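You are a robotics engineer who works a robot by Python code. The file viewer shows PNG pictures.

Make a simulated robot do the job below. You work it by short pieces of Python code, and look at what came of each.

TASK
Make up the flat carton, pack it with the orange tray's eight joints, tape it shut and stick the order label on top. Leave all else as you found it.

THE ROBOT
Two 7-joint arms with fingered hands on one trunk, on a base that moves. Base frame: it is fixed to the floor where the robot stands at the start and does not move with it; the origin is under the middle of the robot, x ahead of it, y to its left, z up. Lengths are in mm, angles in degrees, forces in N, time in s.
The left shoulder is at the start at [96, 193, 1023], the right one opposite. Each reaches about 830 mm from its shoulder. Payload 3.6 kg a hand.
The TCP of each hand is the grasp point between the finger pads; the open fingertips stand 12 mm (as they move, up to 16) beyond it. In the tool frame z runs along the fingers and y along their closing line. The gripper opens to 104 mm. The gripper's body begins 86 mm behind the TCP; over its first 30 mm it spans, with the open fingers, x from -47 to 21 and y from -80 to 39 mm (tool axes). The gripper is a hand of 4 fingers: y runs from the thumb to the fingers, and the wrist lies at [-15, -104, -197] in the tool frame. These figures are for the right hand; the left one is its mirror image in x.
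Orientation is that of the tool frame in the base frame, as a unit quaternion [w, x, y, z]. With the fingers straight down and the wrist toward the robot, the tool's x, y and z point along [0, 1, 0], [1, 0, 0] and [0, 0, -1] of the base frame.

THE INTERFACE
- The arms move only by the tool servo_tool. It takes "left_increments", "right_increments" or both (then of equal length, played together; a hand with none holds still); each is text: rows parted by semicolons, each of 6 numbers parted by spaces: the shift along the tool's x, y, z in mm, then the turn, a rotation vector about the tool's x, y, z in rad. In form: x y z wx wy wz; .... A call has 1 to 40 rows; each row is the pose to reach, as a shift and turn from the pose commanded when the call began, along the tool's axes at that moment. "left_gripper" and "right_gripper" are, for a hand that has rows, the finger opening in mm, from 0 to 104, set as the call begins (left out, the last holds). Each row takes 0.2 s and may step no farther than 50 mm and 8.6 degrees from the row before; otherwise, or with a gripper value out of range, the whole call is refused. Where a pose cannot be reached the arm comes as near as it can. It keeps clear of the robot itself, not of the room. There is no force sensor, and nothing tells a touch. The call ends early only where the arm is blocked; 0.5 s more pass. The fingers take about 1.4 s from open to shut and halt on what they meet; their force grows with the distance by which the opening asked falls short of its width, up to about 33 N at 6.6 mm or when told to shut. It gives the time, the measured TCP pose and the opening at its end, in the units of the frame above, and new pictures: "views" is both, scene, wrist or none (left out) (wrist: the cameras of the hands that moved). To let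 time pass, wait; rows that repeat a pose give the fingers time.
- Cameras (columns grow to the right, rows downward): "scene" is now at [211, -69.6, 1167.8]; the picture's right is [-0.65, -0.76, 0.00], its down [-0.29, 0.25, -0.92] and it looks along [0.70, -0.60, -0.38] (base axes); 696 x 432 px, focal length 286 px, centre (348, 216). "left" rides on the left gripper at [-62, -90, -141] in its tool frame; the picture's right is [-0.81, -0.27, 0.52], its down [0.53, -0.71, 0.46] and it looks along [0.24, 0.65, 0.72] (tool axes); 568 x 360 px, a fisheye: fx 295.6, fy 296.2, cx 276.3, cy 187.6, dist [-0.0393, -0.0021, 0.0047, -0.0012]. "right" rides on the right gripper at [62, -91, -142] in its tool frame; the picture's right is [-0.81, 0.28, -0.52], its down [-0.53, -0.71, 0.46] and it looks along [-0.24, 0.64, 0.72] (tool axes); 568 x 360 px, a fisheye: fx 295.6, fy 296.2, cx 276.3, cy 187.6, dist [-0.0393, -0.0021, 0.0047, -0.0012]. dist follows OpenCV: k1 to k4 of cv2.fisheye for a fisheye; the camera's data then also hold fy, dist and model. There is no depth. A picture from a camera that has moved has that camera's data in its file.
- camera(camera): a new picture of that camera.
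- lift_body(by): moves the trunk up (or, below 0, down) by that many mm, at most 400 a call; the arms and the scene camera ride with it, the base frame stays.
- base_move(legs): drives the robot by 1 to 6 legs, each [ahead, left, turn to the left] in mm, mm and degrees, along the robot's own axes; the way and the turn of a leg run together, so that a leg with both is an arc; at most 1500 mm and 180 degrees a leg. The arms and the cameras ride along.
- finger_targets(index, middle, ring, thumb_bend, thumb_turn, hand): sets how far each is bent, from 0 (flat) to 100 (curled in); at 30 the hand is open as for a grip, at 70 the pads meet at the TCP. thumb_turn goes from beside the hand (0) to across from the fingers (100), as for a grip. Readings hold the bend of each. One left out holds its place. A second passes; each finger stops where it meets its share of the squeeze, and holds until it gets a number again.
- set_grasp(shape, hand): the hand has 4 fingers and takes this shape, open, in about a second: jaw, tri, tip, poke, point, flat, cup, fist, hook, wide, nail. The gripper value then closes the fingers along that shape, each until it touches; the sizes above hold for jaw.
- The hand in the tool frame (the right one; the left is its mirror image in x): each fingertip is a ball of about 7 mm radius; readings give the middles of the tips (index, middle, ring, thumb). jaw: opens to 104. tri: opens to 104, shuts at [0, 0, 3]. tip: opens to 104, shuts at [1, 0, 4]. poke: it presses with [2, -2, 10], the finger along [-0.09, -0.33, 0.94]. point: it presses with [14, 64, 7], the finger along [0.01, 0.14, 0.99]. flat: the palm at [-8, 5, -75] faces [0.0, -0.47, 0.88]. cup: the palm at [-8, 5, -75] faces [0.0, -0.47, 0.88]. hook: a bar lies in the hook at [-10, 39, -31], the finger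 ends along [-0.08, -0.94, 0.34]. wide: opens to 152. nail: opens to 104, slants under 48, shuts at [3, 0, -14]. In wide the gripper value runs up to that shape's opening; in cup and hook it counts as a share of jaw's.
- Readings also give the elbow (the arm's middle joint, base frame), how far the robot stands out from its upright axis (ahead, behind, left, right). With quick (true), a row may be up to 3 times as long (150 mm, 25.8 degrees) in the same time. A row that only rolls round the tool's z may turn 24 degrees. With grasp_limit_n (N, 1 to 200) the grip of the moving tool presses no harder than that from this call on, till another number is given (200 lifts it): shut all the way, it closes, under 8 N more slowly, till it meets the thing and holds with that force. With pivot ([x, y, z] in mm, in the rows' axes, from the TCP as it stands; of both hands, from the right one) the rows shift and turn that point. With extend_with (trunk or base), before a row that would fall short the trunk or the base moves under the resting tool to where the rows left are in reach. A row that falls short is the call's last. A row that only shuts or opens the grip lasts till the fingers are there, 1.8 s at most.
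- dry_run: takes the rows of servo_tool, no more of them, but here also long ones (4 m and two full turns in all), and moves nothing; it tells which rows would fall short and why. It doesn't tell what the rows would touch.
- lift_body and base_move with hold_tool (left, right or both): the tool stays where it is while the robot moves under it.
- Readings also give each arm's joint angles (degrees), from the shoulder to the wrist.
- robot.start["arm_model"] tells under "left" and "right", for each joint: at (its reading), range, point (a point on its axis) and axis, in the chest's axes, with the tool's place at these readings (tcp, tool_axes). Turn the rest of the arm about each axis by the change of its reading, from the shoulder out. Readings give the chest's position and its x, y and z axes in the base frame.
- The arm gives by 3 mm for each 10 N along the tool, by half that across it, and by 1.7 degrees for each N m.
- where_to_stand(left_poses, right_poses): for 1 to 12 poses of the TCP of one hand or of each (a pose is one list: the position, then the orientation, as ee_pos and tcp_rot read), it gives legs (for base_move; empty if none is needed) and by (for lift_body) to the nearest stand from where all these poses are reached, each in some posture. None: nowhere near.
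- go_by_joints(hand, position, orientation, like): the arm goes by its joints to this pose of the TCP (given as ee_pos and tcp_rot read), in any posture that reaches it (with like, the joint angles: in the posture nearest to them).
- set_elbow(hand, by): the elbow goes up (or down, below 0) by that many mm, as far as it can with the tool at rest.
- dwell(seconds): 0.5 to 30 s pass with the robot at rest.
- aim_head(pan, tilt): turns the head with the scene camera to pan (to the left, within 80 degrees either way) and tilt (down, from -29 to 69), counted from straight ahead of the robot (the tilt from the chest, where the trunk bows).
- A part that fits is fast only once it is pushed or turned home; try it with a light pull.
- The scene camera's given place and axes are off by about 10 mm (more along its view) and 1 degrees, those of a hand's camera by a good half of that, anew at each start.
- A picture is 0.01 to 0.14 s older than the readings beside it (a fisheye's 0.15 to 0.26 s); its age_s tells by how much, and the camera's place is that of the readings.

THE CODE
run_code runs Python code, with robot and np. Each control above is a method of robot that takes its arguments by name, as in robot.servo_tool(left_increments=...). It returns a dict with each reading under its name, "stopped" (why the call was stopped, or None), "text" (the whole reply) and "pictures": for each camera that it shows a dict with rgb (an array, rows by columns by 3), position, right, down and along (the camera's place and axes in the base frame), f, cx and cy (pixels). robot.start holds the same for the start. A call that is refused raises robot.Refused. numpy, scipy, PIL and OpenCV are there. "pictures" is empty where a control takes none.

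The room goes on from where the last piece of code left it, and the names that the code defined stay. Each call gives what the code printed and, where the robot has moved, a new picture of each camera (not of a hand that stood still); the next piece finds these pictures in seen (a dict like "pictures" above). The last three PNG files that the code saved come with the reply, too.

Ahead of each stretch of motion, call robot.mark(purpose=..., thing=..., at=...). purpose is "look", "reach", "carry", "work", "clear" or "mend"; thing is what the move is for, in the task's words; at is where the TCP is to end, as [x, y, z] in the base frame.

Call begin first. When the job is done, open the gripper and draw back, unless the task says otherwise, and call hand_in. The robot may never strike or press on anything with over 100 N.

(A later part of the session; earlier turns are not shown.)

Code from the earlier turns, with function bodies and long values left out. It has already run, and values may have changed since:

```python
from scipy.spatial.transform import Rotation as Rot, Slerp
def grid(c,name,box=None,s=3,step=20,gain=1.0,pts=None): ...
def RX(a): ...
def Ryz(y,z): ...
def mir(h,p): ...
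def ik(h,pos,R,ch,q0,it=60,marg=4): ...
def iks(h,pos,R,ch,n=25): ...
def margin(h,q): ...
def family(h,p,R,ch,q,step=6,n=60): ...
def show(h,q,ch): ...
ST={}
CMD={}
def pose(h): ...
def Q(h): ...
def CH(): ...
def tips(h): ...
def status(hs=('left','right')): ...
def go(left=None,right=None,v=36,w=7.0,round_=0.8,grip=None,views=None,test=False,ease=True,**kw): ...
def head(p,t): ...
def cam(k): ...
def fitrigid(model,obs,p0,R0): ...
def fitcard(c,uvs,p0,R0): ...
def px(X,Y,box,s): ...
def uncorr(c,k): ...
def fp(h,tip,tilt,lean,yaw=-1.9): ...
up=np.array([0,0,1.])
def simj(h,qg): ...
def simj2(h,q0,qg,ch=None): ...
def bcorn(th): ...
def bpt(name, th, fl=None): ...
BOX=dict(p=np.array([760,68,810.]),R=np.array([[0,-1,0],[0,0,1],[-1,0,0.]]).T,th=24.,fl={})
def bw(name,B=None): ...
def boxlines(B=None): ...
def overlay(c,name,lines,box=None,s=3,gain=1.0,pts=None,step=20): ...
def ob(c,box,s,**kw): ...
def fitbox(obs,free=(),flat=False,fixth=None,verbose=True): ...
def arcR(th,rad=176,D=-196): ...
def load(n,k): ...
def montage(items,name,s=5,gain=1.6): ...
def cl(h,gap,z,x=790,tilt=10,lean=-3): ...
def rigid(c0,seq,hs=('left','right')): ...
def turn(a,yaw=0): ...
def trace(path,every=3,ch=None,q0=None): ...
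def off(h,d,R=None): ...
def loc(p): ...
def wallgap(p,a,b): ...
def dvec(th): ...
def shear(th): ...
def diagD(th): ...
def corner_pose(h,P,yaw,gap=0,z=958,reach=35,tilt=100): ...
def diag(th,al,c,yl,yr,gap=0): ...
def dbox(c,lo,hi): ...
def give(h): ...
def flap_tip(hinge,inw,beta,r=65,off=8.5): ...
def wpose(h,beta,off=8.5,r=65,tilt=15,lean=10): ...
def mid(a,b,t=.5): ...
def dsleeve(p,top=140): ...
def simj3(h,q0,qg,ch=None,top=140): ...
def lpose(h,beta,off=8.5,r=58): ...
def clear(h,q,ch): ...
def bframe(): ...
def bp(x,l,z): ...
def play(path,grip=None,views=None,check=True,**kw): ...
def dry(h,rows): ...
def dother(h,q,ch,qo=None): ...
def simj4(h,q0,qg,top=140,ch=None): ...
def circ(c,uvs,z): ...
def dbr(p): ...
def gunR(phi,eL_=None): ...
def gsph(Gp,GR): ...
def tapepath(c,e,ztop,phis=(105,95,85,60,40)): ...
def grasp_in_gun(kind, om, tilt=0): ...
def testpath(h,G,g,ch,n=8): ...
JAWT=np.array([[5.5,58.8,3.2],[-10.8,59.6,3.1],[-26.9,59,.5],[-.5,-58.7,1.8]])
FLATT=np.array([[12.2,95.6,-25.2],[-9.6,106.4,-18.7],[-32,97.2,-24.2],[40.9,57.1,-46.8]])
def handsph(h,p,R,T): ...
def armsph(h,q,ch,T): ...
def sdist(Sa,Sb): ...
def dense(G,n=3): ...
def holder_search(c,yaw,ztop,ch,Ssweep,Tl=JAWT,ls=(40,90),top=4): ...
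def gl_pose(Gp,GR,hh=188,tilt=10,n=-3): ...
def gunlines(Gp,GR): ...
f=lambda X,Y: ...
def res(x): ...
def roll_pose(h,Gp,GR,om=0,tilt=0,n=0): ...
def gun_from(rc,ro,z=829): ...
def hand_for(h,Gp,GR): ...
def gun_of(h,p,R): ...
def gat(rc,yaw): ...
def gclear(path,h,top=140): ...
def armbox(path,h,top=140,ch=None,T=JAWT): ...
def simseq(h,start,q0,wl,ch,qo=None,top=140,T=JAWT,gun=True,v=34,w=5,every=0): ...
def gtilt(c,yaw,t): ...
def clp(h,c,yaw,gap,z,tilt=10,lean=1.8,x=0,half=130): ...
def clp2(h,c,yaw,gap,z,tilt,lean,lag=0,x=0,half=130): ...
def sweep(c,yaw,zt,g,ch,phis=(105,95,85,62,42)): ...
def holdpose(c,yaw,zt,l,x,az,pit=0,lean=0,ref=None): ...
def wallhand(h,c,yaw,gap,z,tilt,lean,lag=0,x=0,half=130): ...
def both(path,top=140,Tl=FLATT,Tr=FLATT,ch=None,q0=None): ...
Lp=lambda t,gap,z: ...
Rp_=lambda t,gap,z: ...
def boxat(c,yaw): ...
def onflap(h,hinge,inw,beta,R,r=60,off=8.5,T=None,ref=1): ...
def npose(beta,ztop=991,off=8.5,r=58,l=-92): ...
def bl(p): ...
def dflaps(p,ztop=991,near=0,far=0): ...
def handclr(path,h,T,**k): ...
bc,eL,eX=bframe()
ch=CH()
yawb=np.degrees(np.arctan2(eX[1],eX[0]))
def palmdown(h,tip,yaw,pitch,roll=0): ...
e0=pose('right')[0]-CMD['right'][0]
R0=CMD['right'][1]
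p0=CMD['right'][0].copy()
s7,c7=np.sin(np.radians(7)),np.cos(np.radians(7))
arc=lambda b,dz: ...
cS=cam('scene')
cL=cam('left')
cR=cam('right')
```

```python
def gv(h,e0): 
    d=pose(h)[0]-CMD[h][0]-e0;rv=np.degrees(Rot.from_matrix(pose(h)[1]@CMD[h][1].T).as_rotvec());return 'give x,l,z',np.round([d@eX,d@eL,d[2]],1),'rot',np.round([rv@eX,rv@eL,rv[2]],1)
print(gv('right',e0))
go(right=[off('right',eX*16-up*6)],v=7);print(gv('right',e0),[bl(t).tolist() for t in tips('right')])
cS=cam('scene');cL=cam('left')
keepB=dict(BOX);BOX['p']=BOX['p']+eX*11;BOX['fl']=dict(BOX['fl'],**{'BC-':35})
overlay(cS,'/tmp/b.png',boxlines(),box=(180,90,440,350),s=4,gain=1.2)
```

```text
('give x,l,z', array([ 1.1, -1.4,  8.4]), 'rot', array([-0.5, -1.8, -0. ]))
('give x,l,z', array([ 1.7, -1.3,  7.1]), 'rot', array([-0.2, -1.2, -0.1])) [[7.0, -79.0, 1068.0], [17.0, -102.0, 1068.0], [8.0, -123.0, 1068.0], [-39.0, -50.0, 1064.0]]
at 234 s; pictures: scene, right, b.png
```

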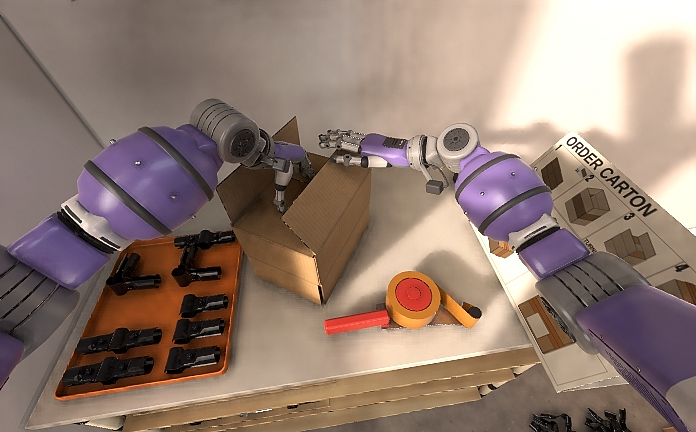

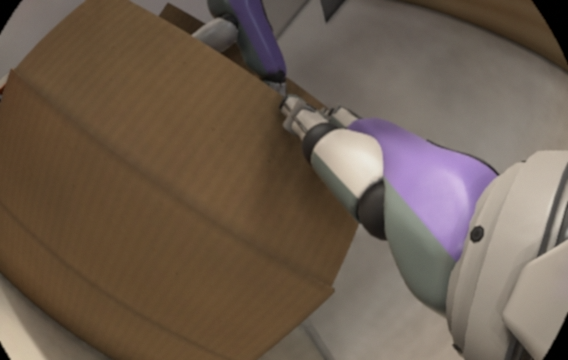

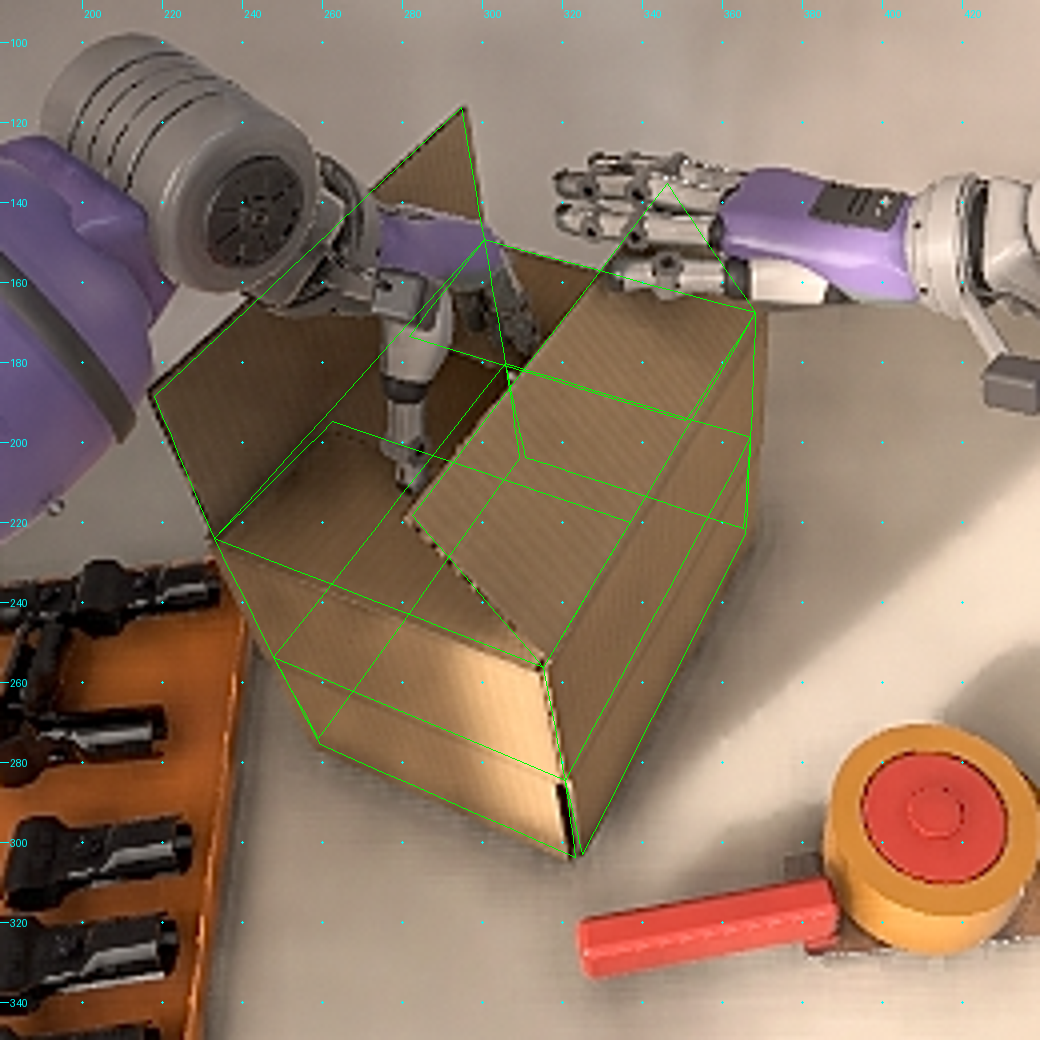

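```python
bc,eL,eX=bframe();print(np.round(bc),[bl(t).tolist() for t in tips('left')],[bl(t).tolist() for t in tips('right')])
def edge(b,side=-1,l=0,r=88,zt=994): b=np.radians(b);return bp(side*(90-r*np.sin(b)),l,zt+r*np.cos(b))
E0=edge(35.5,l=-100);pR,RR=CMD['right']
def rfold(b):
    t=(b-35.5)/(82-35.5);Rm=Rot.from_rotvec(eL*np.radians(12*t)).as_matrix()
    return edge(b,l=-100)+Rm@(pR-E0)+up*2.5*t,Rm@RR
def straddle(l,x,z,az=-160,pit=0):
    y=np.cos(np.radians(az))*eX+np.sin(np.radians(az))*eL;R=Ryz(y,-up)@RX(-pit)
    return bp(x,l,z)-R@mir('left',JAWT[3]),R      # thumb tip at (x,l,z)
for az in (-150,-160,-170):
    for (x,z) in ((112,1060),(60,1003)):
        p,R=straddle(50,x,z,az);q,e=ik('left',p,R,ch,np.array([92,28,-88,71,118,-73,-77.]));print(az,x,round(e),[bl(p+R@mir('left',t)).tolist() for t in JAWT],end='');show('left',q,ch)
```

```text
[674. -56. 940.] [[18.0, -59.0, 993.0], [34.0, -59.0, 992.0], [52.0, -59.0, 996.0], [23.0, 55.0, 993.0]] [[-4.0, -79.0, 1068.0], [6.0, -102.0, 1068.0], [-3.0, -123.0, 1068.0], [-50.0, -50.0, 1064.0]]
-150 112 0 [[7.0, -4.0, 1059.0], [15.0, -18.0, 1059.0], [23.0, -32.0, 1061.0], [112.0, 50.0, 1060.0]]    left [ 99.  19. -85.  43. 120. -77. -74.] el [ 437.  201. 1267.] marg 38 {'shelf': (84, 'fore')}
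-150 60 0 [[-45.0, -4.0, 1002.0], [-37.0, -18.0, 1002.0], [-29.0, -32.0, 1004.0], [60.0, 50.0, 1003.0]]    left [ 93.  20. -88.  55. 117. -67. -68.] el [ 432.  207. 1237.] marg 43 {}
-160 112 0 [[-0.0, 15.0, 1059.0], [4.0, -0.0, 1059.0], [10.0, -15.0, 1061.0], [112.0, 50.0, 1060.0]]    left [ 99.  16. -85.  37. 121. -84. -84.] el [ 441.  185. 1267.] marg 31 {'shelf': (82, 'fore')}
-160 60 0 [[-52.0, 15.0, 1002.0], [-48.0, -0.0, 1002.0], [-42.0, -15.0, 1004.0], [60.0, 50.0, 1003.0]]    left [ 93.  18. -87.  50. 119. -74. -78.] el [ 435.  195. 1236.] marg 41 {}
-170 112 0 [[-5.0, 36.0, 1059.0], [-3.0, 19.0, 1059.0], [1.0, 4.0, 1061.0], [112.0, 50.0, 1060.0]]    left [ 99.  12. -86.  30. 122. -92. -95.] el [ 444.  164. 1269.] marg 23 {'shelf': (80, 'fore')}
-170 60 0 [[-57.0, 36.0, 1002.0], [-55.0, 19.0, 1002.0], [-51.0, 4.0, 1004.0], [60.0, 50.0, 1003.0]]    left [ 93.  15. -87.  46. 120. -81. -88.] el [ 438.  181. 1237.] marg 34 {}
at 234 s; pictures: none, as the robot has not moved
```

```python
hovL=straddle(50,114,1112,-165)
l1=off('left',eL*6+eX*10+up*45);l2=off('left',eL*10+eX*10+up*118)
wl=[l1,l2,mid(l2,hovL,.33),mid(l2,hovL,.66),hovL]
wr=[CMD['right'],rfold(42),rfold(55),rfold(68),rfold(82)]
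path=go(left=wl,right=wr,v=22,w=7,round_=.5,test=True);W=both(path,top=50,Tl=JAWT);print(W)
if W['arms'][0]>0:
    play(path);print(gv('right',e0),[bl(t).tolist() for t in tips('right')]);status()
    cS=cam('scene');BOX['fl']=dict(BOX['fl'],**{'BC-':82})
    overlay(cS,'/tmp/b.png',boxlines(),box=(180,90,440,350),s=4,gain=1.2)
```

```text
pred left 19 rows err 0.5 marg 15 q [  97.   11.  -56.   33.   96. -100.  -84.] {'shelf': (31, 'fore', 18)}
pred right 19 rows err 0.2 marg 44 q [ 57.  21. -33.  62.  78. -54. -53.] {}
dry: every row is in reach
left fingertips at the last pose, as now bent (base frame): [[653.0, -42.0, 1113.0], [670.0, -47.0, 1112.0], [685.0, -53.0, 1116.0], [694.0, 65.0, 1115.0]]
right fingertips at the last pose, as now bent (base frame): [[755.0, -74.0, 996.0], [781.0, -78.0, 994.0], [794.0, -98.0, 996.0], [708.0, -95.0, 1005.0]]
{'arms': (23, 'fing', 'fing', 0), 'leftbox': (-5, 'fing', 0), 'rightbox': (-8, 'fing', 18)}
('give x,l,z', array([ 1.8, -1.1,  1.9]), 'rot', array([-0.1, -0.8, -0.1])) [[30.0, -79.0, 999.0], [40.0, -102.0, 996.0], [31.0, -123.0, 999.0], [-15.0, -49.0, 1006.0]]
left tcp [ 678.    12.3 1117.2] err [1.4 0.7 3.4] rot [-0.1 -0.1  0.2] q [  96.   10.  -53.   32.   94. -101.  -85.] el [443.3, 161.1, 1267.2] w 97.2 {'shelf': (27, 'fore')}
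right tcp [ 720.4 -149.2  942.7] err [3.8 0.1 5.4] rot [ 0.6 -0.5 -0.1] q [ 57.  21. -32.  61.  79. -54. -54.] el [360.3, -355.6, 1093.2] w 0.0 {}
t 241.0 base [105.5, -65.5, 0.1] chest [114.3, -64.2, 1293.5]
at 242 s; pictures: scene, right, left, b.png
```

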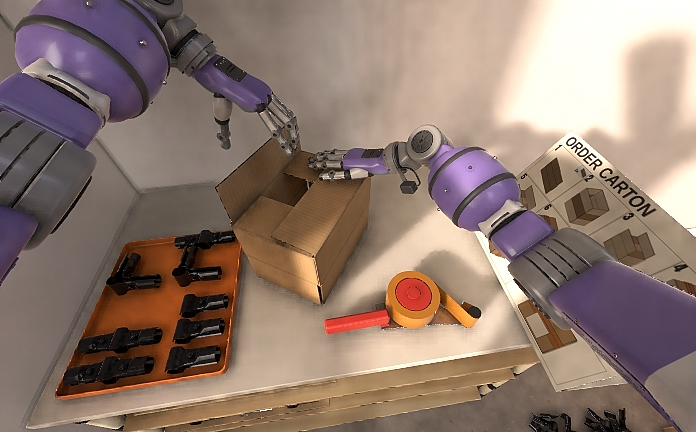

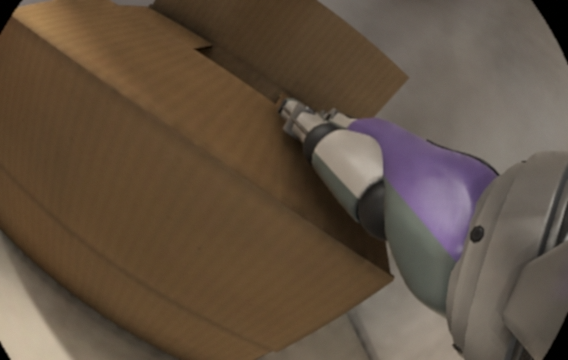

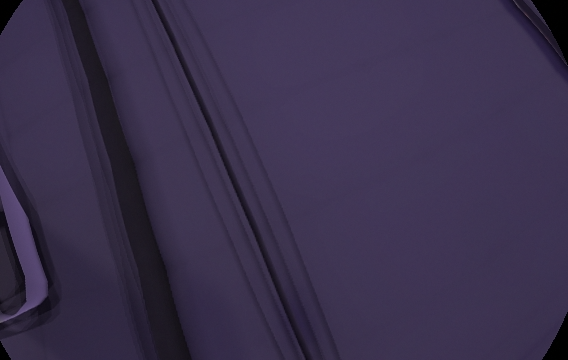

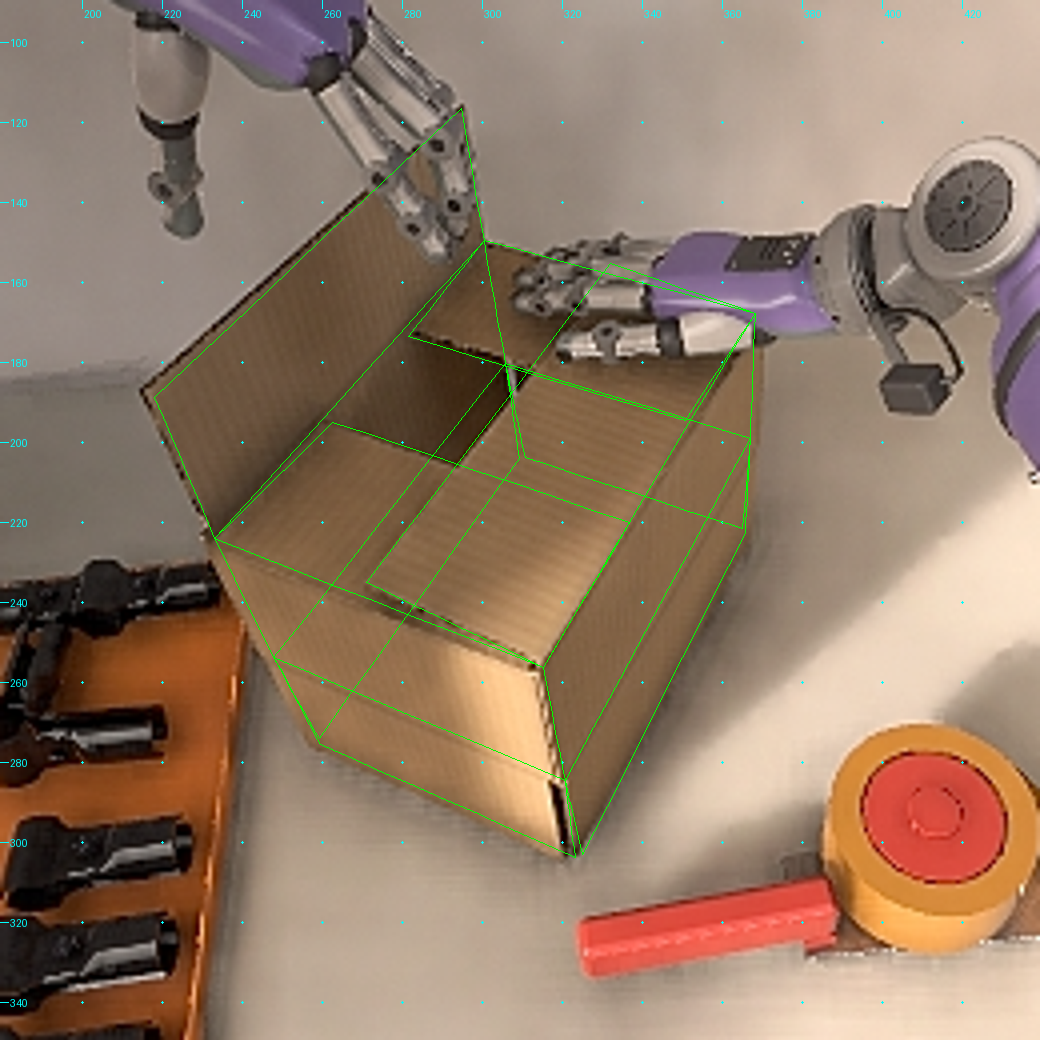

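```python
Rpd=palmdown('right',[0,0,0],yawb,13)[1]
def rflap(b,l,off_=8.5,r=60): return onflap('right',bp(-90,l,994),eX,b,Rpd,r,off_,ref=1)
a=rfold(52);a=(a[0]+up*3,a[1]);b_=(a[0]+up*20-eX*12,mid(a,(a[0],Rpd),.5)[1])
c_=rflap(42,-40,26,62);d_=rflap(42,30,22)
wr=[rfold(68),a,b_,c_,d_,rflap(45,30),rflap(60,30),rflap(75,30),rflap(88,30)]
path=go(right=wr,v=[20,20,24,30,30,14,14,14,12],round_=.5,test=True);print(both(path,top=50,Tl=JAWT))
print([round(min(dflaps(p+R@t,near=44,ztop=994) for t in FLATT)-7) for p,R in path['right']])
```

```text
pred right 16 rows err 0.4 marg 29 q [ 38.  38. -33. 108.  63. -56. -21.] {}
dry: every row is in reach
right fingertips at the last pose, as now bent (base frame): [[612.0, -61.0, 1011.0], [637.0, -66.0, 1008.0], [650.0, -85.0, 1010.0], [564.0, -83.0, 1021.0]]
{'arms': (70, 'fing', 'fing', 4), 'rightbox': (-2, 'fing', 0)}
[-7, 11, 1, -1, 4, -5, 6, 18, 18, 15, 5, -7, -6, 6, 4, 2]
at 244 s; pictures: scene
```

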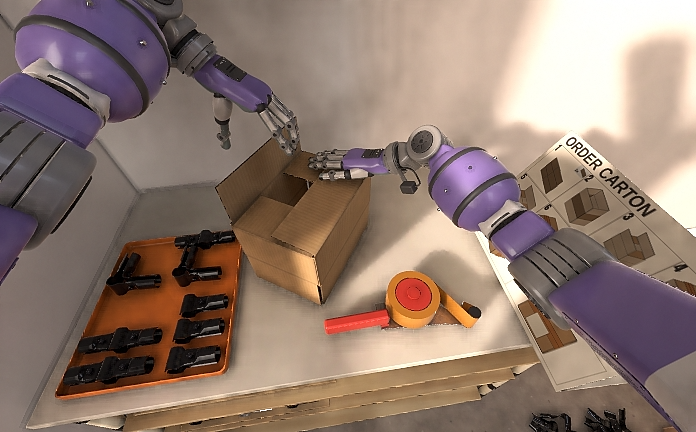

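```python
tipat=lambda x,l,z:(bp(x,l,z)-Rpd@FLATT[1],Rpd)
wr=[rfold(68),a,tipat(8,-100,1080),tipat(-52,-70,1082),tipat(-72,0,1062),rflap(42,30,16),rflap(50,30),rflap(62,30),rflap(75,30),rflap(88,30)]
path=go(right=wr,v=[20,20,24,30,30,24,14,14,14,12],round_=.5,test=True);print(both(path,top=50,Tl=JAWT))
print([round(min(dflaps(p+R@t,near=44,ztop=994) for t in FLATT)-7) for p,R in path['right']])
play(path);print(gv('right',e0),[bl(t).tolist() for t in tips('right')]);status()
cS=cam('scene');BOX['fl']=dict(BOX['fl'],**{'BC-':88})
overlay(cS,'/tmp/b.png',boxlines(),box=(180,90,440,350),s=4,gain=1.2)
```

```text
pred right 18 rows err 0.5 marg 30 q [ 38.  38. -34. 108.  63. -55. -21.] {}
dry: every row is in reach
right fingertips at the last pose, as now bent (base frame): [[612.0, -61.0, 1011.0], [636.0, -65.0, 1009.0], [650.0, -85.0, 1010.0], [563.0, -82.0, 1021.0]]
{'arms': (60, 'fing', 'fing', 5), 'rightbox': (-2, 'fing', 0)}
[-7, 10, 2, -2, 15, 23, 17, 19, 25, 26, 24, 15, 3, -7, -5, 6, 4, 2]
('give x,l,z', array([3. , 0.9, 0.6]), 'rot', array([-0.3, -0.8, -0.2])) [[-38.0, 50.0, 1013.0], [-25.0, 28.0, 1014.0], [-38.0, 6.0, 1013.0], [-83.0, 79.0, 1024.0]]
left tcp [ 678.1   12.2 1117. ] err [1.5 0.6 3.2] rot [-0.2 -0.2  0.4] q [  96.   11.  -53.   33.   94. -101.  -84.] el [442.9, 161.8, 1270.9] w 97.2 {'shelf': (28, 'fore')}
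right tcp [ 573.2 -138.3  962.9] err [2.8 2.2 4.1] rot [ 0.5 -0.7 -0.2] q [ 39.  38. -34. 108.  64. -54. -21.] el [264.3, -439.0, 1068.5] w 0.0 {}
t 250.4 base [105.5, -65.5, 0.1] chest [114.5, -64.3, 1293.0]
at 251 s; pictures: scene, right, b.png
```

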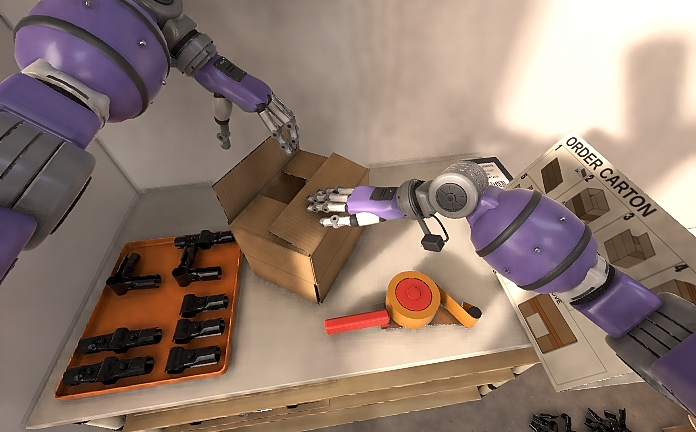

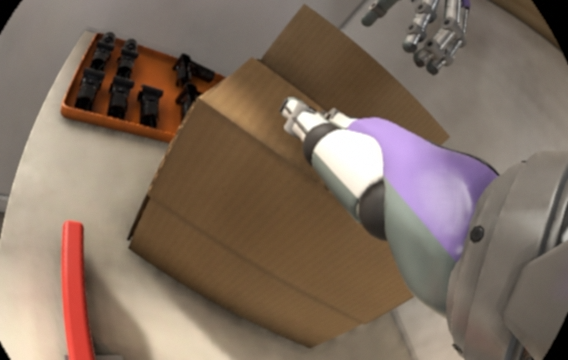

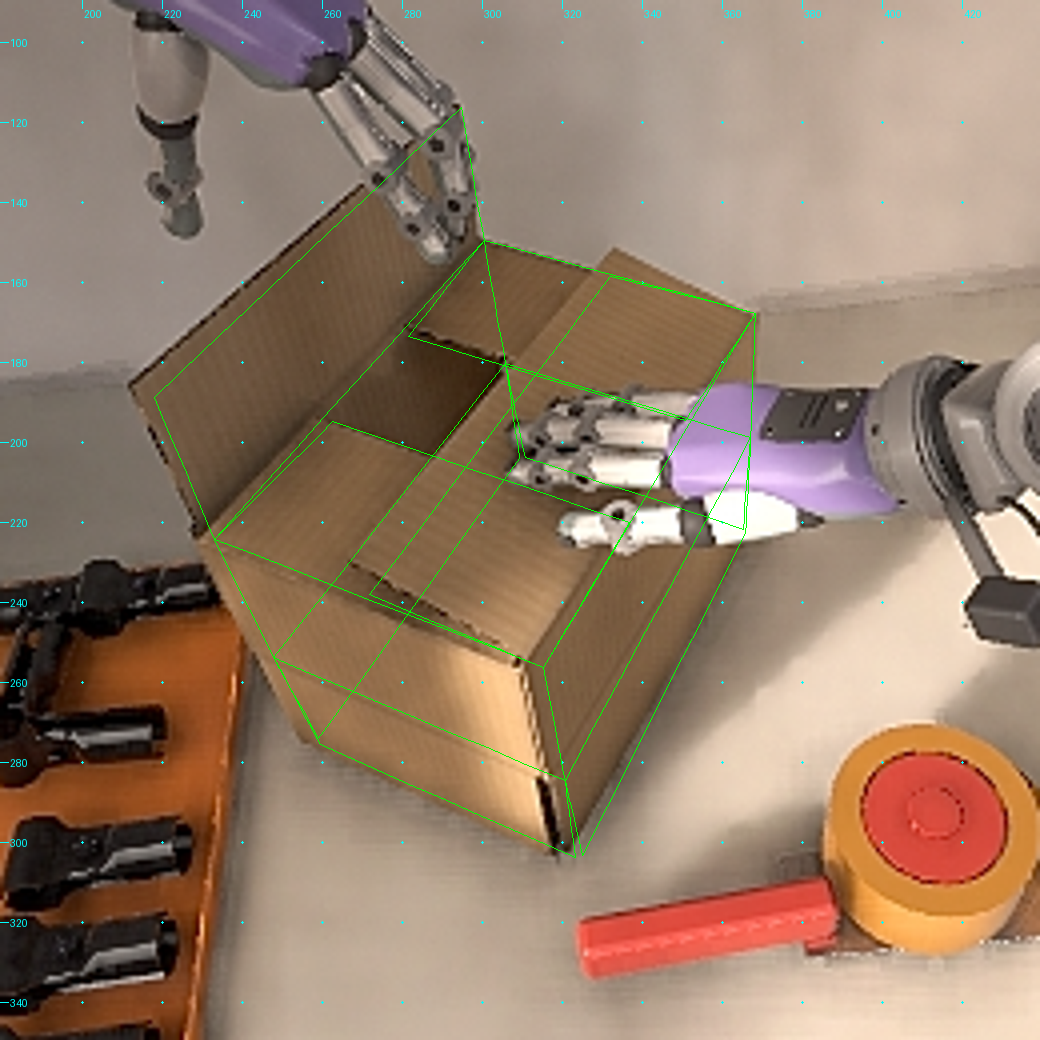

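```python
cR=cam('right')
obs=ob(cS,(180,90,440,350),4,DAm=(461,104),CBm=(614,249),BCm=(352,565),Bm=(524,662),Am=(196,538),ADm=(129,385),Bp=(546,778),BCp=(563,857),Cm=(759,311),ABp=(300,739),CDm=(409,331),Dm=(484,240))
fitbox(obs,free=('CD-','AD-','BC-'),flat=True)
bc,eL,eX=bframe();yawb=np.degrees(np.arctan2(eX[1],eX[0]));print(np.round(bc),round(yawb,1))
def testpath2(h,G,g,ch,n=8):
    poses=[(Gp_+GR_@g[0],GR_@g[1]) for Gp_,GR_ in dense(G,2)];out=[];k0=6
    for q0_ in iks(h,*poses[k0],ch,n):
      for q in family(h,*poses[k0],ch,q0_,step=20,n=8):
        if any(np.linalg.norm(q-o[4][k0])<25 for o in out): continue
        res={};mm=999;em=0;W={}
        for rng in (range(k0,-1,-1),range(k0,len(poses))):
            qq=q.copy()
            for i in rng:
                qq,e=ik(h,*poses[i],ch,qq,it=30,marg=1);res[i]=qq;mm=min(mm,margin(h,qq));em=max(em,e)
                for k,v in clear(h,qq,ch).items(): W[k]=min(W.get(k,999),v[0])
        out.append((min(mm,25)*2+min(min(W.values()),40)-em*5,mm,em,W,res))
    out.sort(key=lambda t:-t[0]);return out
for om in (5,15):
  g=roll_pose('right',np.zeros(3),np.eye(3),om,15,1.5)
  for b in testpath2('right',tapepath(bc,eL,996,(105,95,85,62,42)),g,CH())[:4]: print(om,'marg',round(b[1]),'err',round(b[2]),{k:v for k,v in b[3].items() if v<70},np.round(b[4][0]),np.round(b[4][6]),np.round(b[4][12]))
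```

```text
th 90.0 rms 14.43 {'AB-': 91, 'CD-': 60, 'AD-': -1, 'BC-': 77} {'A': [623.0, 98.0, 940.0], 'B': [518.0, -48.0, 940.0], 'C': [729.0, -200.0, 940.0], 'D': [834.0, -54.0, 940.0]} axis [0.0, -0.0, -1.0]
  off: [('CD-', np.float64(70.6))]
[676. -51. 940.] 54.2
5 marg 1 err 0 {'table': 69} [ 51.   3. -13.  58. -17. -14. 125.] [ 26. -10. -15.  99. -43. -20. 117.] [  38.   11.  -80.   85. -110.  -73.  171.]
5 marg 1 err 0 {'table': 69} [ 51.  -3.  -2.  58.  -2. -13.  97.] [ 24. -19.  -7.  99. -22. -14.  87.] [  38.   11.  -80.   85. -110.  -73.  171.]
5 marg 1 err 0 {'table': 69} [ 54.   9. -26.  58. -28. -17. 148.] [ 32.   5. -30.  99. -53. -33. 144.] [  38.   11.  -80.   85. -110.  -73.  171.]
5 marg 1 err 0 {'table': 69} [ 58.  16. -42.  58. -35. -21. 171.] [ 45.  20. -52.  99. -51. -50. 163.] [  37.   11.  -80.   85. -111.  -72.  171.]
15 marg 35 err 0 {'table': 56} [ 59.  16. -48.  52. 112.  23.  21.] [ 46.  21. -54.  95. 114.  48.  -9.] [ 39.  12. -79.  81.  61.  73.  -8.]
15 marg 26 err 0 {'table': 56} [ 52.   3. -13.  52.  95.   7.   6.] [ 32.   7. -31.  95. 105.  28. -21.] [ 27.   8. -62.  81.  43.  62.   1.]
15 marg 26 err 0 {'table': 56} [ 70.  21. -76.  52. 125.  34.  34.] [ 64.  28. -80.  95. 125.  65.   3.] [  55.   12. -103.   81.   81.   89.  -14.]
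15 marg 12 err 0 {'table': 56} [ 51.  -4.   1.  52. 121.  -1. -35.] [ 25. -11. -12.  95. 103.   8. -37.] [ 24.   6. -57.  81.  37.  60.   4.]
at 253 s; pictures: none, as the robot has not moved
```

```python
BOX['fl'].update({'CD-':92})
J80=np.array([[5.5,47,5],[-10.8,47.5,5],[-26.9,47,2],[-.5,-47,4.]])
def straddle(l,x,z,az=-165,T=J80):
    y=np.cos(np.radians(az))*eX+np.sin(np.radians(az))*eL;R=Ryz(y,-up)
    return bp(x,l,z)-R@mir('left',T[3]),R
def lfold(b,l=45,r=58,o=8.5,T=J80): b=np.radians(b);return straddle(l,90-r*np.sin(b)+o*np.cos(b),992+r*np.cos(b)+o*np.sin(b),T=T)
r0=off('right',[0,0,-15])
go(left=[lfold(0,o=22,r=100),lfold(0,o=20)],right=[mid(CMD['right'],r0,.4),r0],v=[20,16],grip={'left':80})
print(gv('right',e0),[bl(t).tolist() for t in tips('right')],ST['right_bend']);print([bl(t).tolist() for t in tips('left')],ST['left_fingertips']);status()
e0l=pose('left')[0]-CMD['left'][0]
cS=cam('scene');BOX['fl']=dict(BOX['fl'],**{'BC-':88})
overlay(cS,'/tmp/b.png',boxlines(),box=(180,90,440,350),s=4,gain=1.2)
```

```text
Traceback (most recent call last):
  File "code156", line 9, in <module>
    go(left=[lfold(0,o=22,r=100),lfold(0,o=20)],right=[mid(CMD['right'],r0,.4),r0],v=[20,16],grip={'left':80})
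    ~~^^^^^^^^^^^^^^^^^^^^^^^^^^^^^^^^^^^^^^^^^^^^^^^^^^^^^^^^^^^^^^^^^^^^^^^^^^^^^^^^^^^^^^^^^^^^^^^^^^^^^^^^
  File "code19", line 62, in go
    return play(path,grip,views,**kw)
  File "code87", line 6, in play
    if 'would fall short' in t: raise RuntimeError(t[:500])
                                ^^^^^^^^^^^^^^^^^^^^^^^^^^^
RuntimeError: left hand would fall short: row 3, 4, 5, 6 (row 3: the arm is stretched; short by 8.0 mm and 0.0 degrees; the last pose is in reach with the trunk moved by -50.0 mm; with extend_with the robot looks for a place from which the rows are in reach)
left fingertips at the last pose, as now bent (base frame): [[662.0, -31.0, 1053.0], [677.0, -37.0, 1052.0], [693.0, -44.0, 1056.0], [709.0, 77.0, 1055.0]]
right fingertips at the last pose, as now bent (base frame): [[613.0, -62.0, 996.0], [637.0, -66.0,
at 255 s; pictures: scene
```

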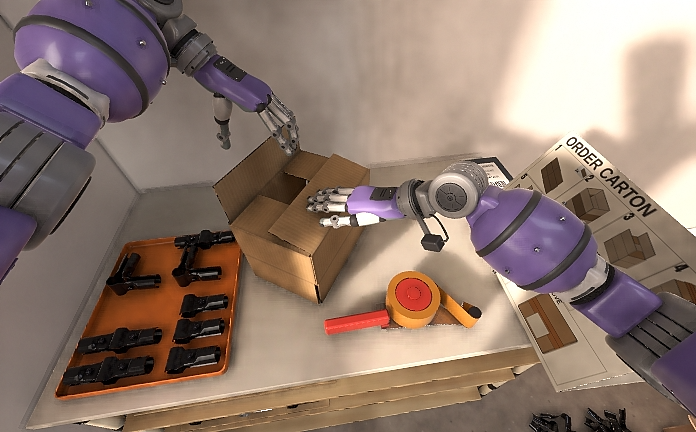

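```python
def straddle(l,x,z,az=-160,lean=18,T=J80,ref=3):
    y=np.cos(np.radians(az))*eX+np.sin(np.radians(az))*eL;R=Rot.from_rotvec(y*np.radians(-lean)).as_matrix()@Ryz(y,-up)
    if R[:,2]@eL>0: R=Rot.from_rotvec(y*np.radians(lean)).as_matrix()@Ryz(y,-up)
    return bp(x,l,z)-R@mir('left',T[ref]),R
for az,lean in ((-165,18),(-150,10),(-150,20),(-165,28)):
    for nm,pp in (('start',straddle(50,110,1050,az,lean)),('end',straddle(50,32,1003,az,lean)),('aside',straddle(75,60,1003,az,lean,ref=0))):
        p,R=pp;q,e=ik('left',p,R,CH(),Q('left'));print(az,lean,nm,round(e),[bl(p+R@mir('left',t)).tolist() for t in J80],np.round(q))
```

```text
-165 18 start 0 [[18.0, 31.0, 1047.0], [21.0, 16.0, 1052.0], [26.0, 2.0, 1060.0], [110.0, 50.0, 1050.0]] [ 80.  25. -50.  63.  92. -84. -88.]
-165 18 end 0 [[-60.0, 31.0, 1000.0], [-57.0, 16.0, 1005.0], [-52.0, 2.0, 1013.0], [32.0, 50.0, 1003.0]] [ 72.  24. -53.  77.  87. -76. -78.]
-165 18 aside 0 [[60.0, 75.0, 1003.0], [64.0, 60.0, 1008.0], [68.0, 46.0, 1016.0], [152.0, 94.0, 1006.0]] [ 74.  31. -48.  63.  94. -84. -96.]
-150 10 start 0 [[26.0, 8.0, 1048.0], [33.0, -6.0, 1051.0], [41.0, -19.0, 1057.0], [110.0, 50.0, 1050.0]] [ 83.  22. -52.  58.  89. -82. -72.]
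-150 10 end 0 [[-52.0, 8.0, 1001.0], [-45.0, -6.0, 1004.0], [-37.0, -19.0, 1010.0], [32.0, 50.0, 1003.0]] [ 74.  22. -55.  73.  84. -74. -61.]
-150 10 aside 0 [[60.0, 75.0, 1003.0], [68.0, 61.0, 1006.0], [76.0, 48.0, 1012.0], [144.0, 117.0, 1005.0]] [ 73.  34. -49.  69.  91. -80. -76.]
-150 20 start 0 [[26.0, 8.0, 1047.0], [33.0, -6.0, 1053.0], [41.0, -18.0, 1061.0], [110.0, 50.0, 1050.0]] [ 77.  28. -51.  72.  86. -73. -71.]
-150 20 end 0 [[-52.0, 8.0, 1000.0], [-45.0, -6.0, 1006.0], [-37.0, -18.0, 1014.0], [32.0, 50.0, 1003.0]] [ 70.  27. -55.  84.  77. -66. -60.]
-150 20 aside 0 [[60.0, 75.0, 1003.0], [67.0, 61.0, 1009.0], [75.0, 50.0, 1017.0], [144.0, 117.0, 1006.0]] [ 67.  39. -47.  81.  88. -72. -76.]
-165 28 start 0 [[18.0, 30.0, 1046.0], [21.0, 16.0, 1054.0], [25.0, 4.0, 1064.0], [110.0, 50.0, 1050.0]] [ 74.  30. -47.  74.  91. -76. -90.]
-165 28 end 0 [[-60.0, 30.0, 999.0], [-57.0, 16.0, 1007.0], [-53.0, 4.0, 1017.0], [32.0, 50.0, 1003.0]] [ 66.  29. -51.  87.  83. -68. -80.]
-165 28 aside 0 [[60.0, 75.0, 1003.0], [63.0, 61.0, 1011.0], [67.0, 49.0, 1021.0], [152.0, 95.0, 1007.0]] [ 68.  37. -45.  74.  94. -75. -99.]
at 255 s; pictures: none, as the robot has not moved
```

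```python
def lfold(b,l=48,r=58,o=8.5): b=np.radians(b);return straddle(l,90-r*np.sin(b)+o*np.cos(b),992+r*np.cos(b)+o*np.sin(b),-162,14)
go(left=[lfold(0,o=22,r=100),lfold(0,o=20)],right=[mid(CMD['right'],r0,.4),r0],v=[20,16],grip={'left':80})
print(gv('right',e0),[bl(t).tolist() for t in tips('right')],ST['right_bend']);print([bl(t).tolist() for t in tips('left')],ST['left_fingertips']);status()
e0l=pose('left')[0]-CMD['left'][0]
cS=cam('scene');BOX['fl']=dict(BOX['fl'],**{'BC-':88})
overlay(cS,'/tmp/b.png',boxlines(),box=(180,90,440,350),s=4,gain=1.2)
```

```text
('give x,l,z', array([ 3.1, -0.7,  1.7]), 'rot', array([-0.3, -1.2, -0.2])) [[-46.0, 46.0, 1000.0], [-33.0, 23.0, 998.0], [-43.0, 1.0, 1000.0], [-91.0, 73.0, 1010.0]] [0.0, 0.0, 0.0, 70.0, 0.0]
[[20.0, 25.0, 1050.0], [25.0, 9.0, 1055.0], [30.0, -6.0, 1063.0], [112.0, 49.0, 1053.0]] [[-6.1, 46.7, 4.3], [10.6, 46.5, 4.0], [28.4, 47.0, -0.2], [-0.3, -48.4, 2.5]]
left tcp [ 686.6   22.4 1055.8] err [0.8 0.4 2. ] rot [-0.3 -0.   0.1] q [ 83.  23. -52.  57.  93. -85. -86.] el [418.4, 227.6, 1200.7] w 78.4 {}
right tcp [ 574.7 -139.2  949. ] err [4.3 1.3 5.2] rot [ 0.8 -1.  -0.2] q [ 38.  38. -35. 106.  64. -52. -23.] el [261.0, -434.4, 1066.3] w 0.0 {}
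t 259.4 base [105.5, -65.5, 0.1] chest [114.3, -64.1, 1293.3]
at 259 s; pictures: scene, right, left, b.png
```

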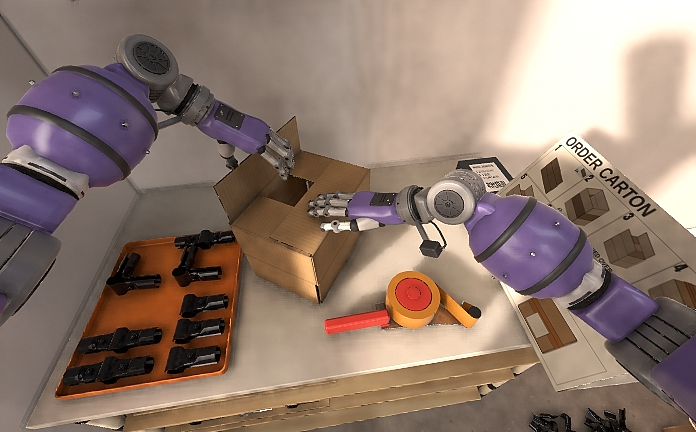

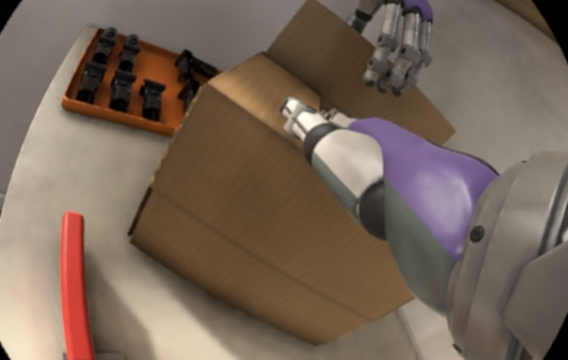

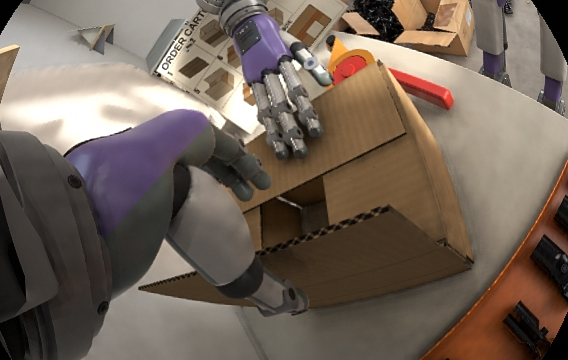

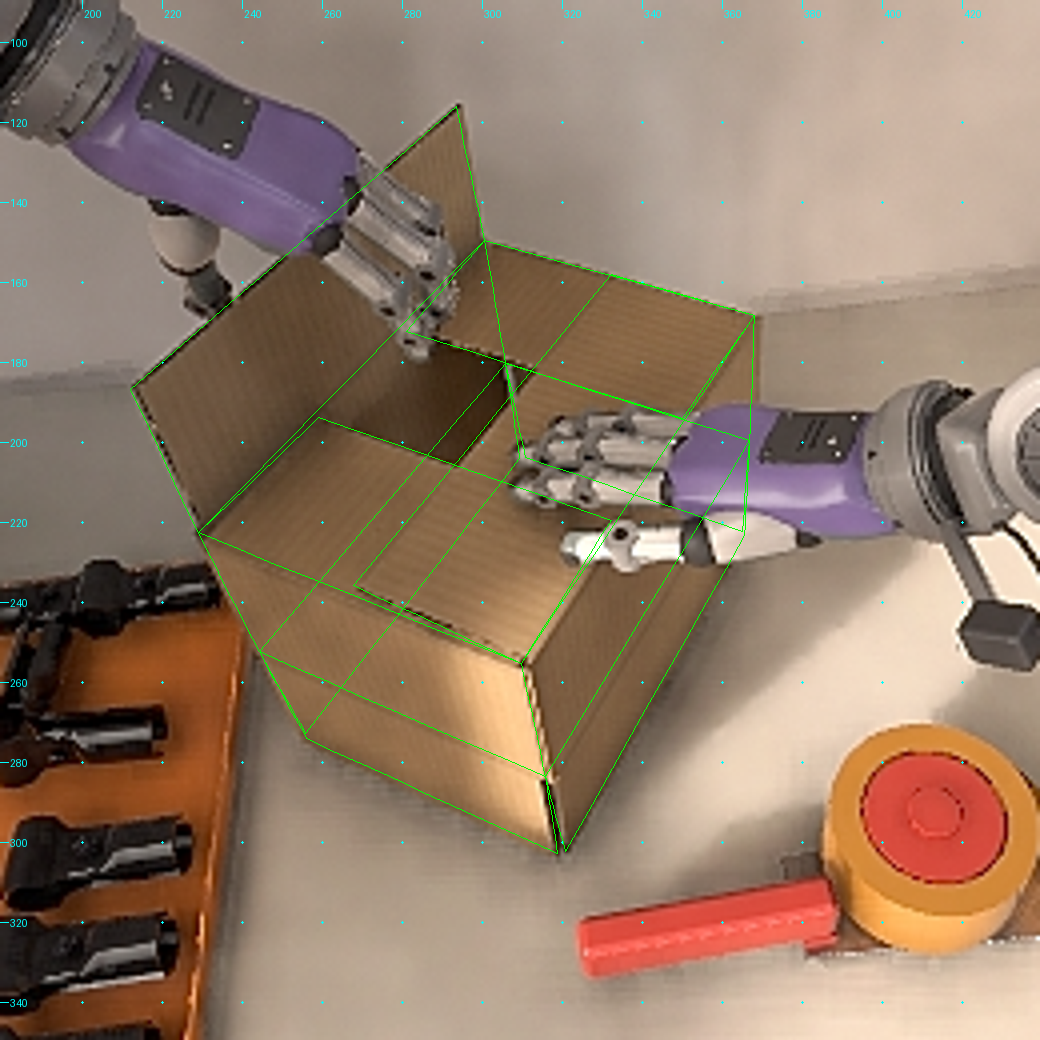

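```python
r0=off('right',[0,0,-5])
go(left=[lfold(0,o=11),lfold(12),lfold(25),lfold(38),lfold(50)],right=[r0]*5,v=9,round_=.4)
print(gv('right',e0),[bl(t).tolist() for t in tips('right')]);print(gv('left',e0l),[bl(t).tolist() for t in tips('left')],ST['left_bend']);status()
cS=cam('scene');BOX['fl']=dict(BOX['fl'],**{'BC-':90,'AD-':50})
overlay(cS,'/tmp/b.png',boxlines(),box=(180,90,440,350),s=4,gain=1.2)
```

```text
('give x,l,z', array([ 0.9, -0.1,  5.1]), 'rot', array([-0.7, -2.5, -0.3])) [[-49.0, 46.0, 1000.0], [-37.0, 24.0, 998.0], [-47.0, 1.0, 1000.0], [-94.0, 74.0, 1009.0]]
('give x,l,z', array([2.5, 1.2, 2.4]), 'rot', array([-0.1, -0.5,  0.2])) [[-37.0, 26.0, 1038.0], [-31.0, 10.0, 1042.0], [-27.0, -5.0, 1051.0], [56.0, 50.0, 1042.0]] [39.0, 39.0, 39.0, 39.0, 99.0]
left tcp [ 652.6  -22.7 1044. ] err [1.3 3.1 4.4] rot [ 0.4 -0.4  0.2] q [ 78.  23. -54.  71.  90. -81. -75.] el [408.7, 231.7, 1179.1] w 80.2 {}
right tcp [ 573.  -140.6  947.4] err [ 2.6 -0.1  8.6] rot [ 1.6 -2.  -0.3] q [ 37.  38. -34. 106.  64. -50. -24.] el [257.9, -438.1, 1061.7] w 0.0 {}
t 261.7 base [105.5, -65.5, 0.1] chest [112.0, -63.7, 1293.2]
at 262 s; pictures: scene, left, b.png
```

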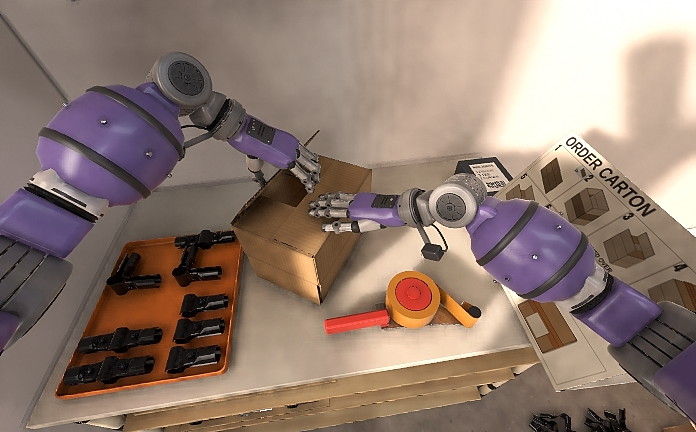

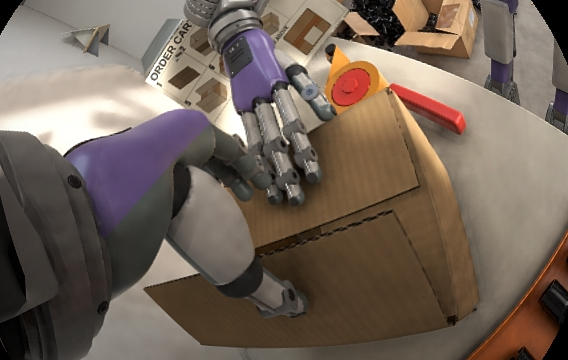

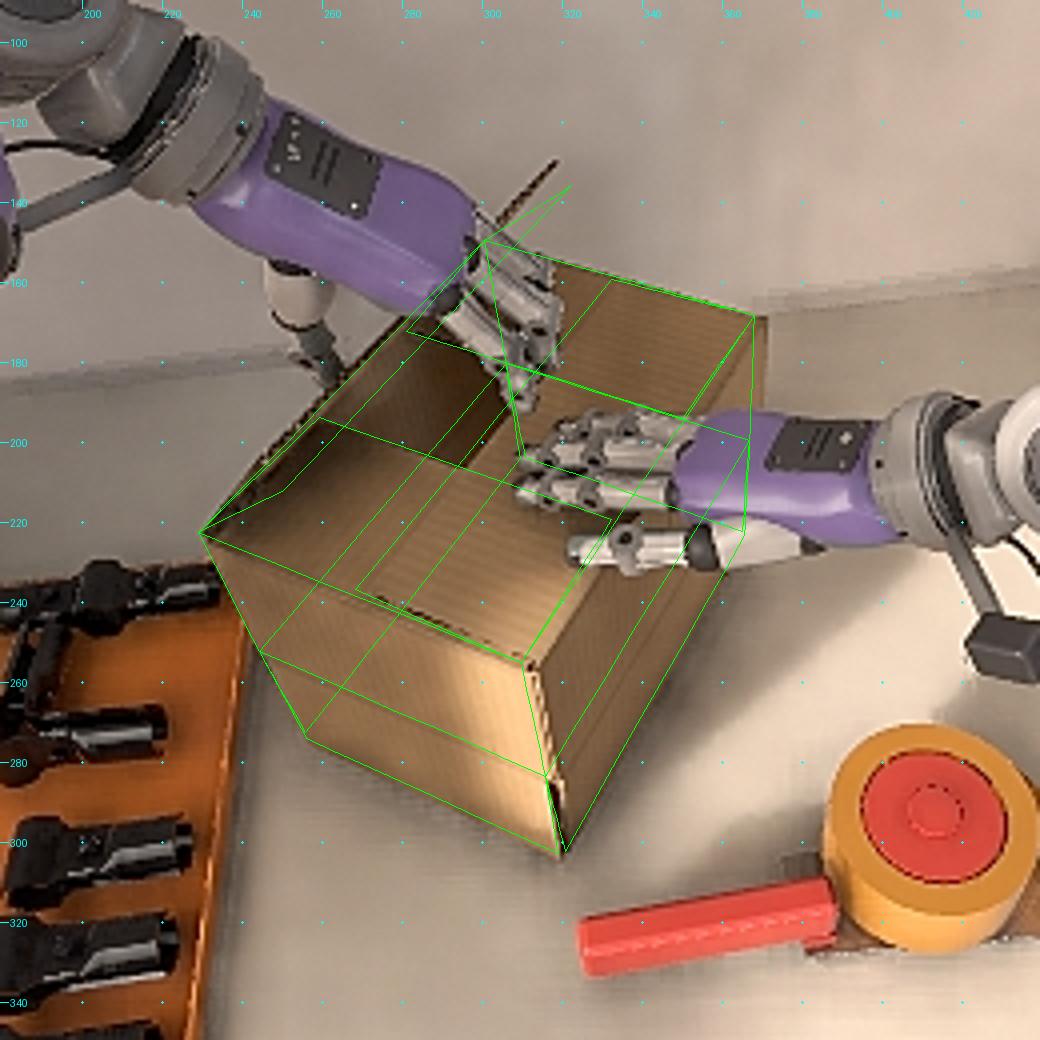

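```python
def lfold2(b,pit,l=48,r=58,o=8.5):
    p,R=lfold(b,l,r,o);t=p+R@mir('left',J80[3]);R2=R@RX(-pit);return t-R2@mir('left',J80[3]),R2
path=go(left=[lfold2(60,5),lfold2(70,11),lfold2(80,16)],v=9,w=3,round_=.4,test=True);W=both(path,top=50,Tl=J80);print(W,[bl(path['left'][-1][0]+path['left'][-1][1]@mir('left',t)).tolist() for t in J80])
if W['arms'][0]>-2:
    play(path);print(gv('right',e0));print(gv('left',e0l),[bl(t).tolist() for t in tips('left')],ST['left_bend'])
    cS=cam('scene');BOX['fl']=dict(BOX['fl'],**{'BC-':90,'AD-':76})
    overlay(cS,'/tmp/b.png',boxlines(),box=(180,90,440,350),s=4,gain=1.2)
```

```text
pred left 8 rows err 0.3 marg 34 q [ 72.  22. -47.  63. 101. -81. -88.] {}
dry: every row is in reach
left fingertips at the last pose, as now bent (base frame): [[619.0, -77.0, 1037.0], [635.0, -82.0, 1041.0], [650.0, -86.0, 1049.0], [658.0, 6.0, 1014.0]]
{'arms': (11, 'fing', 'fing', 6), 'leftbox': (13, 'fing', 7)} [[-56.0, 31.0, 1033.0], [-51.0, 16.0, 1037.0], [-45.0, 2.0, 1044.0], [34.0, 48.0, 1010.0]]
('give x,l,z', array([1. , 0. , 5.2]), 'rot', array([-0.8, -2.4, -0.2]))
('give x,l,z', array([1.5, 0.9, 4.7]), 'rot', array([ 0.1, -0.9,  0.3])) [[-53.0, 32.0, 1040.0], [-48.0, 17.0, 1044.0], [-42.0, 2.0, 1052.0], [37.0, 49.0, 1018.0]] [39.0, 39.0, 39.0, 40.0, 99.0]
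at 264 s; pictures: scene, right, left, b.png
```

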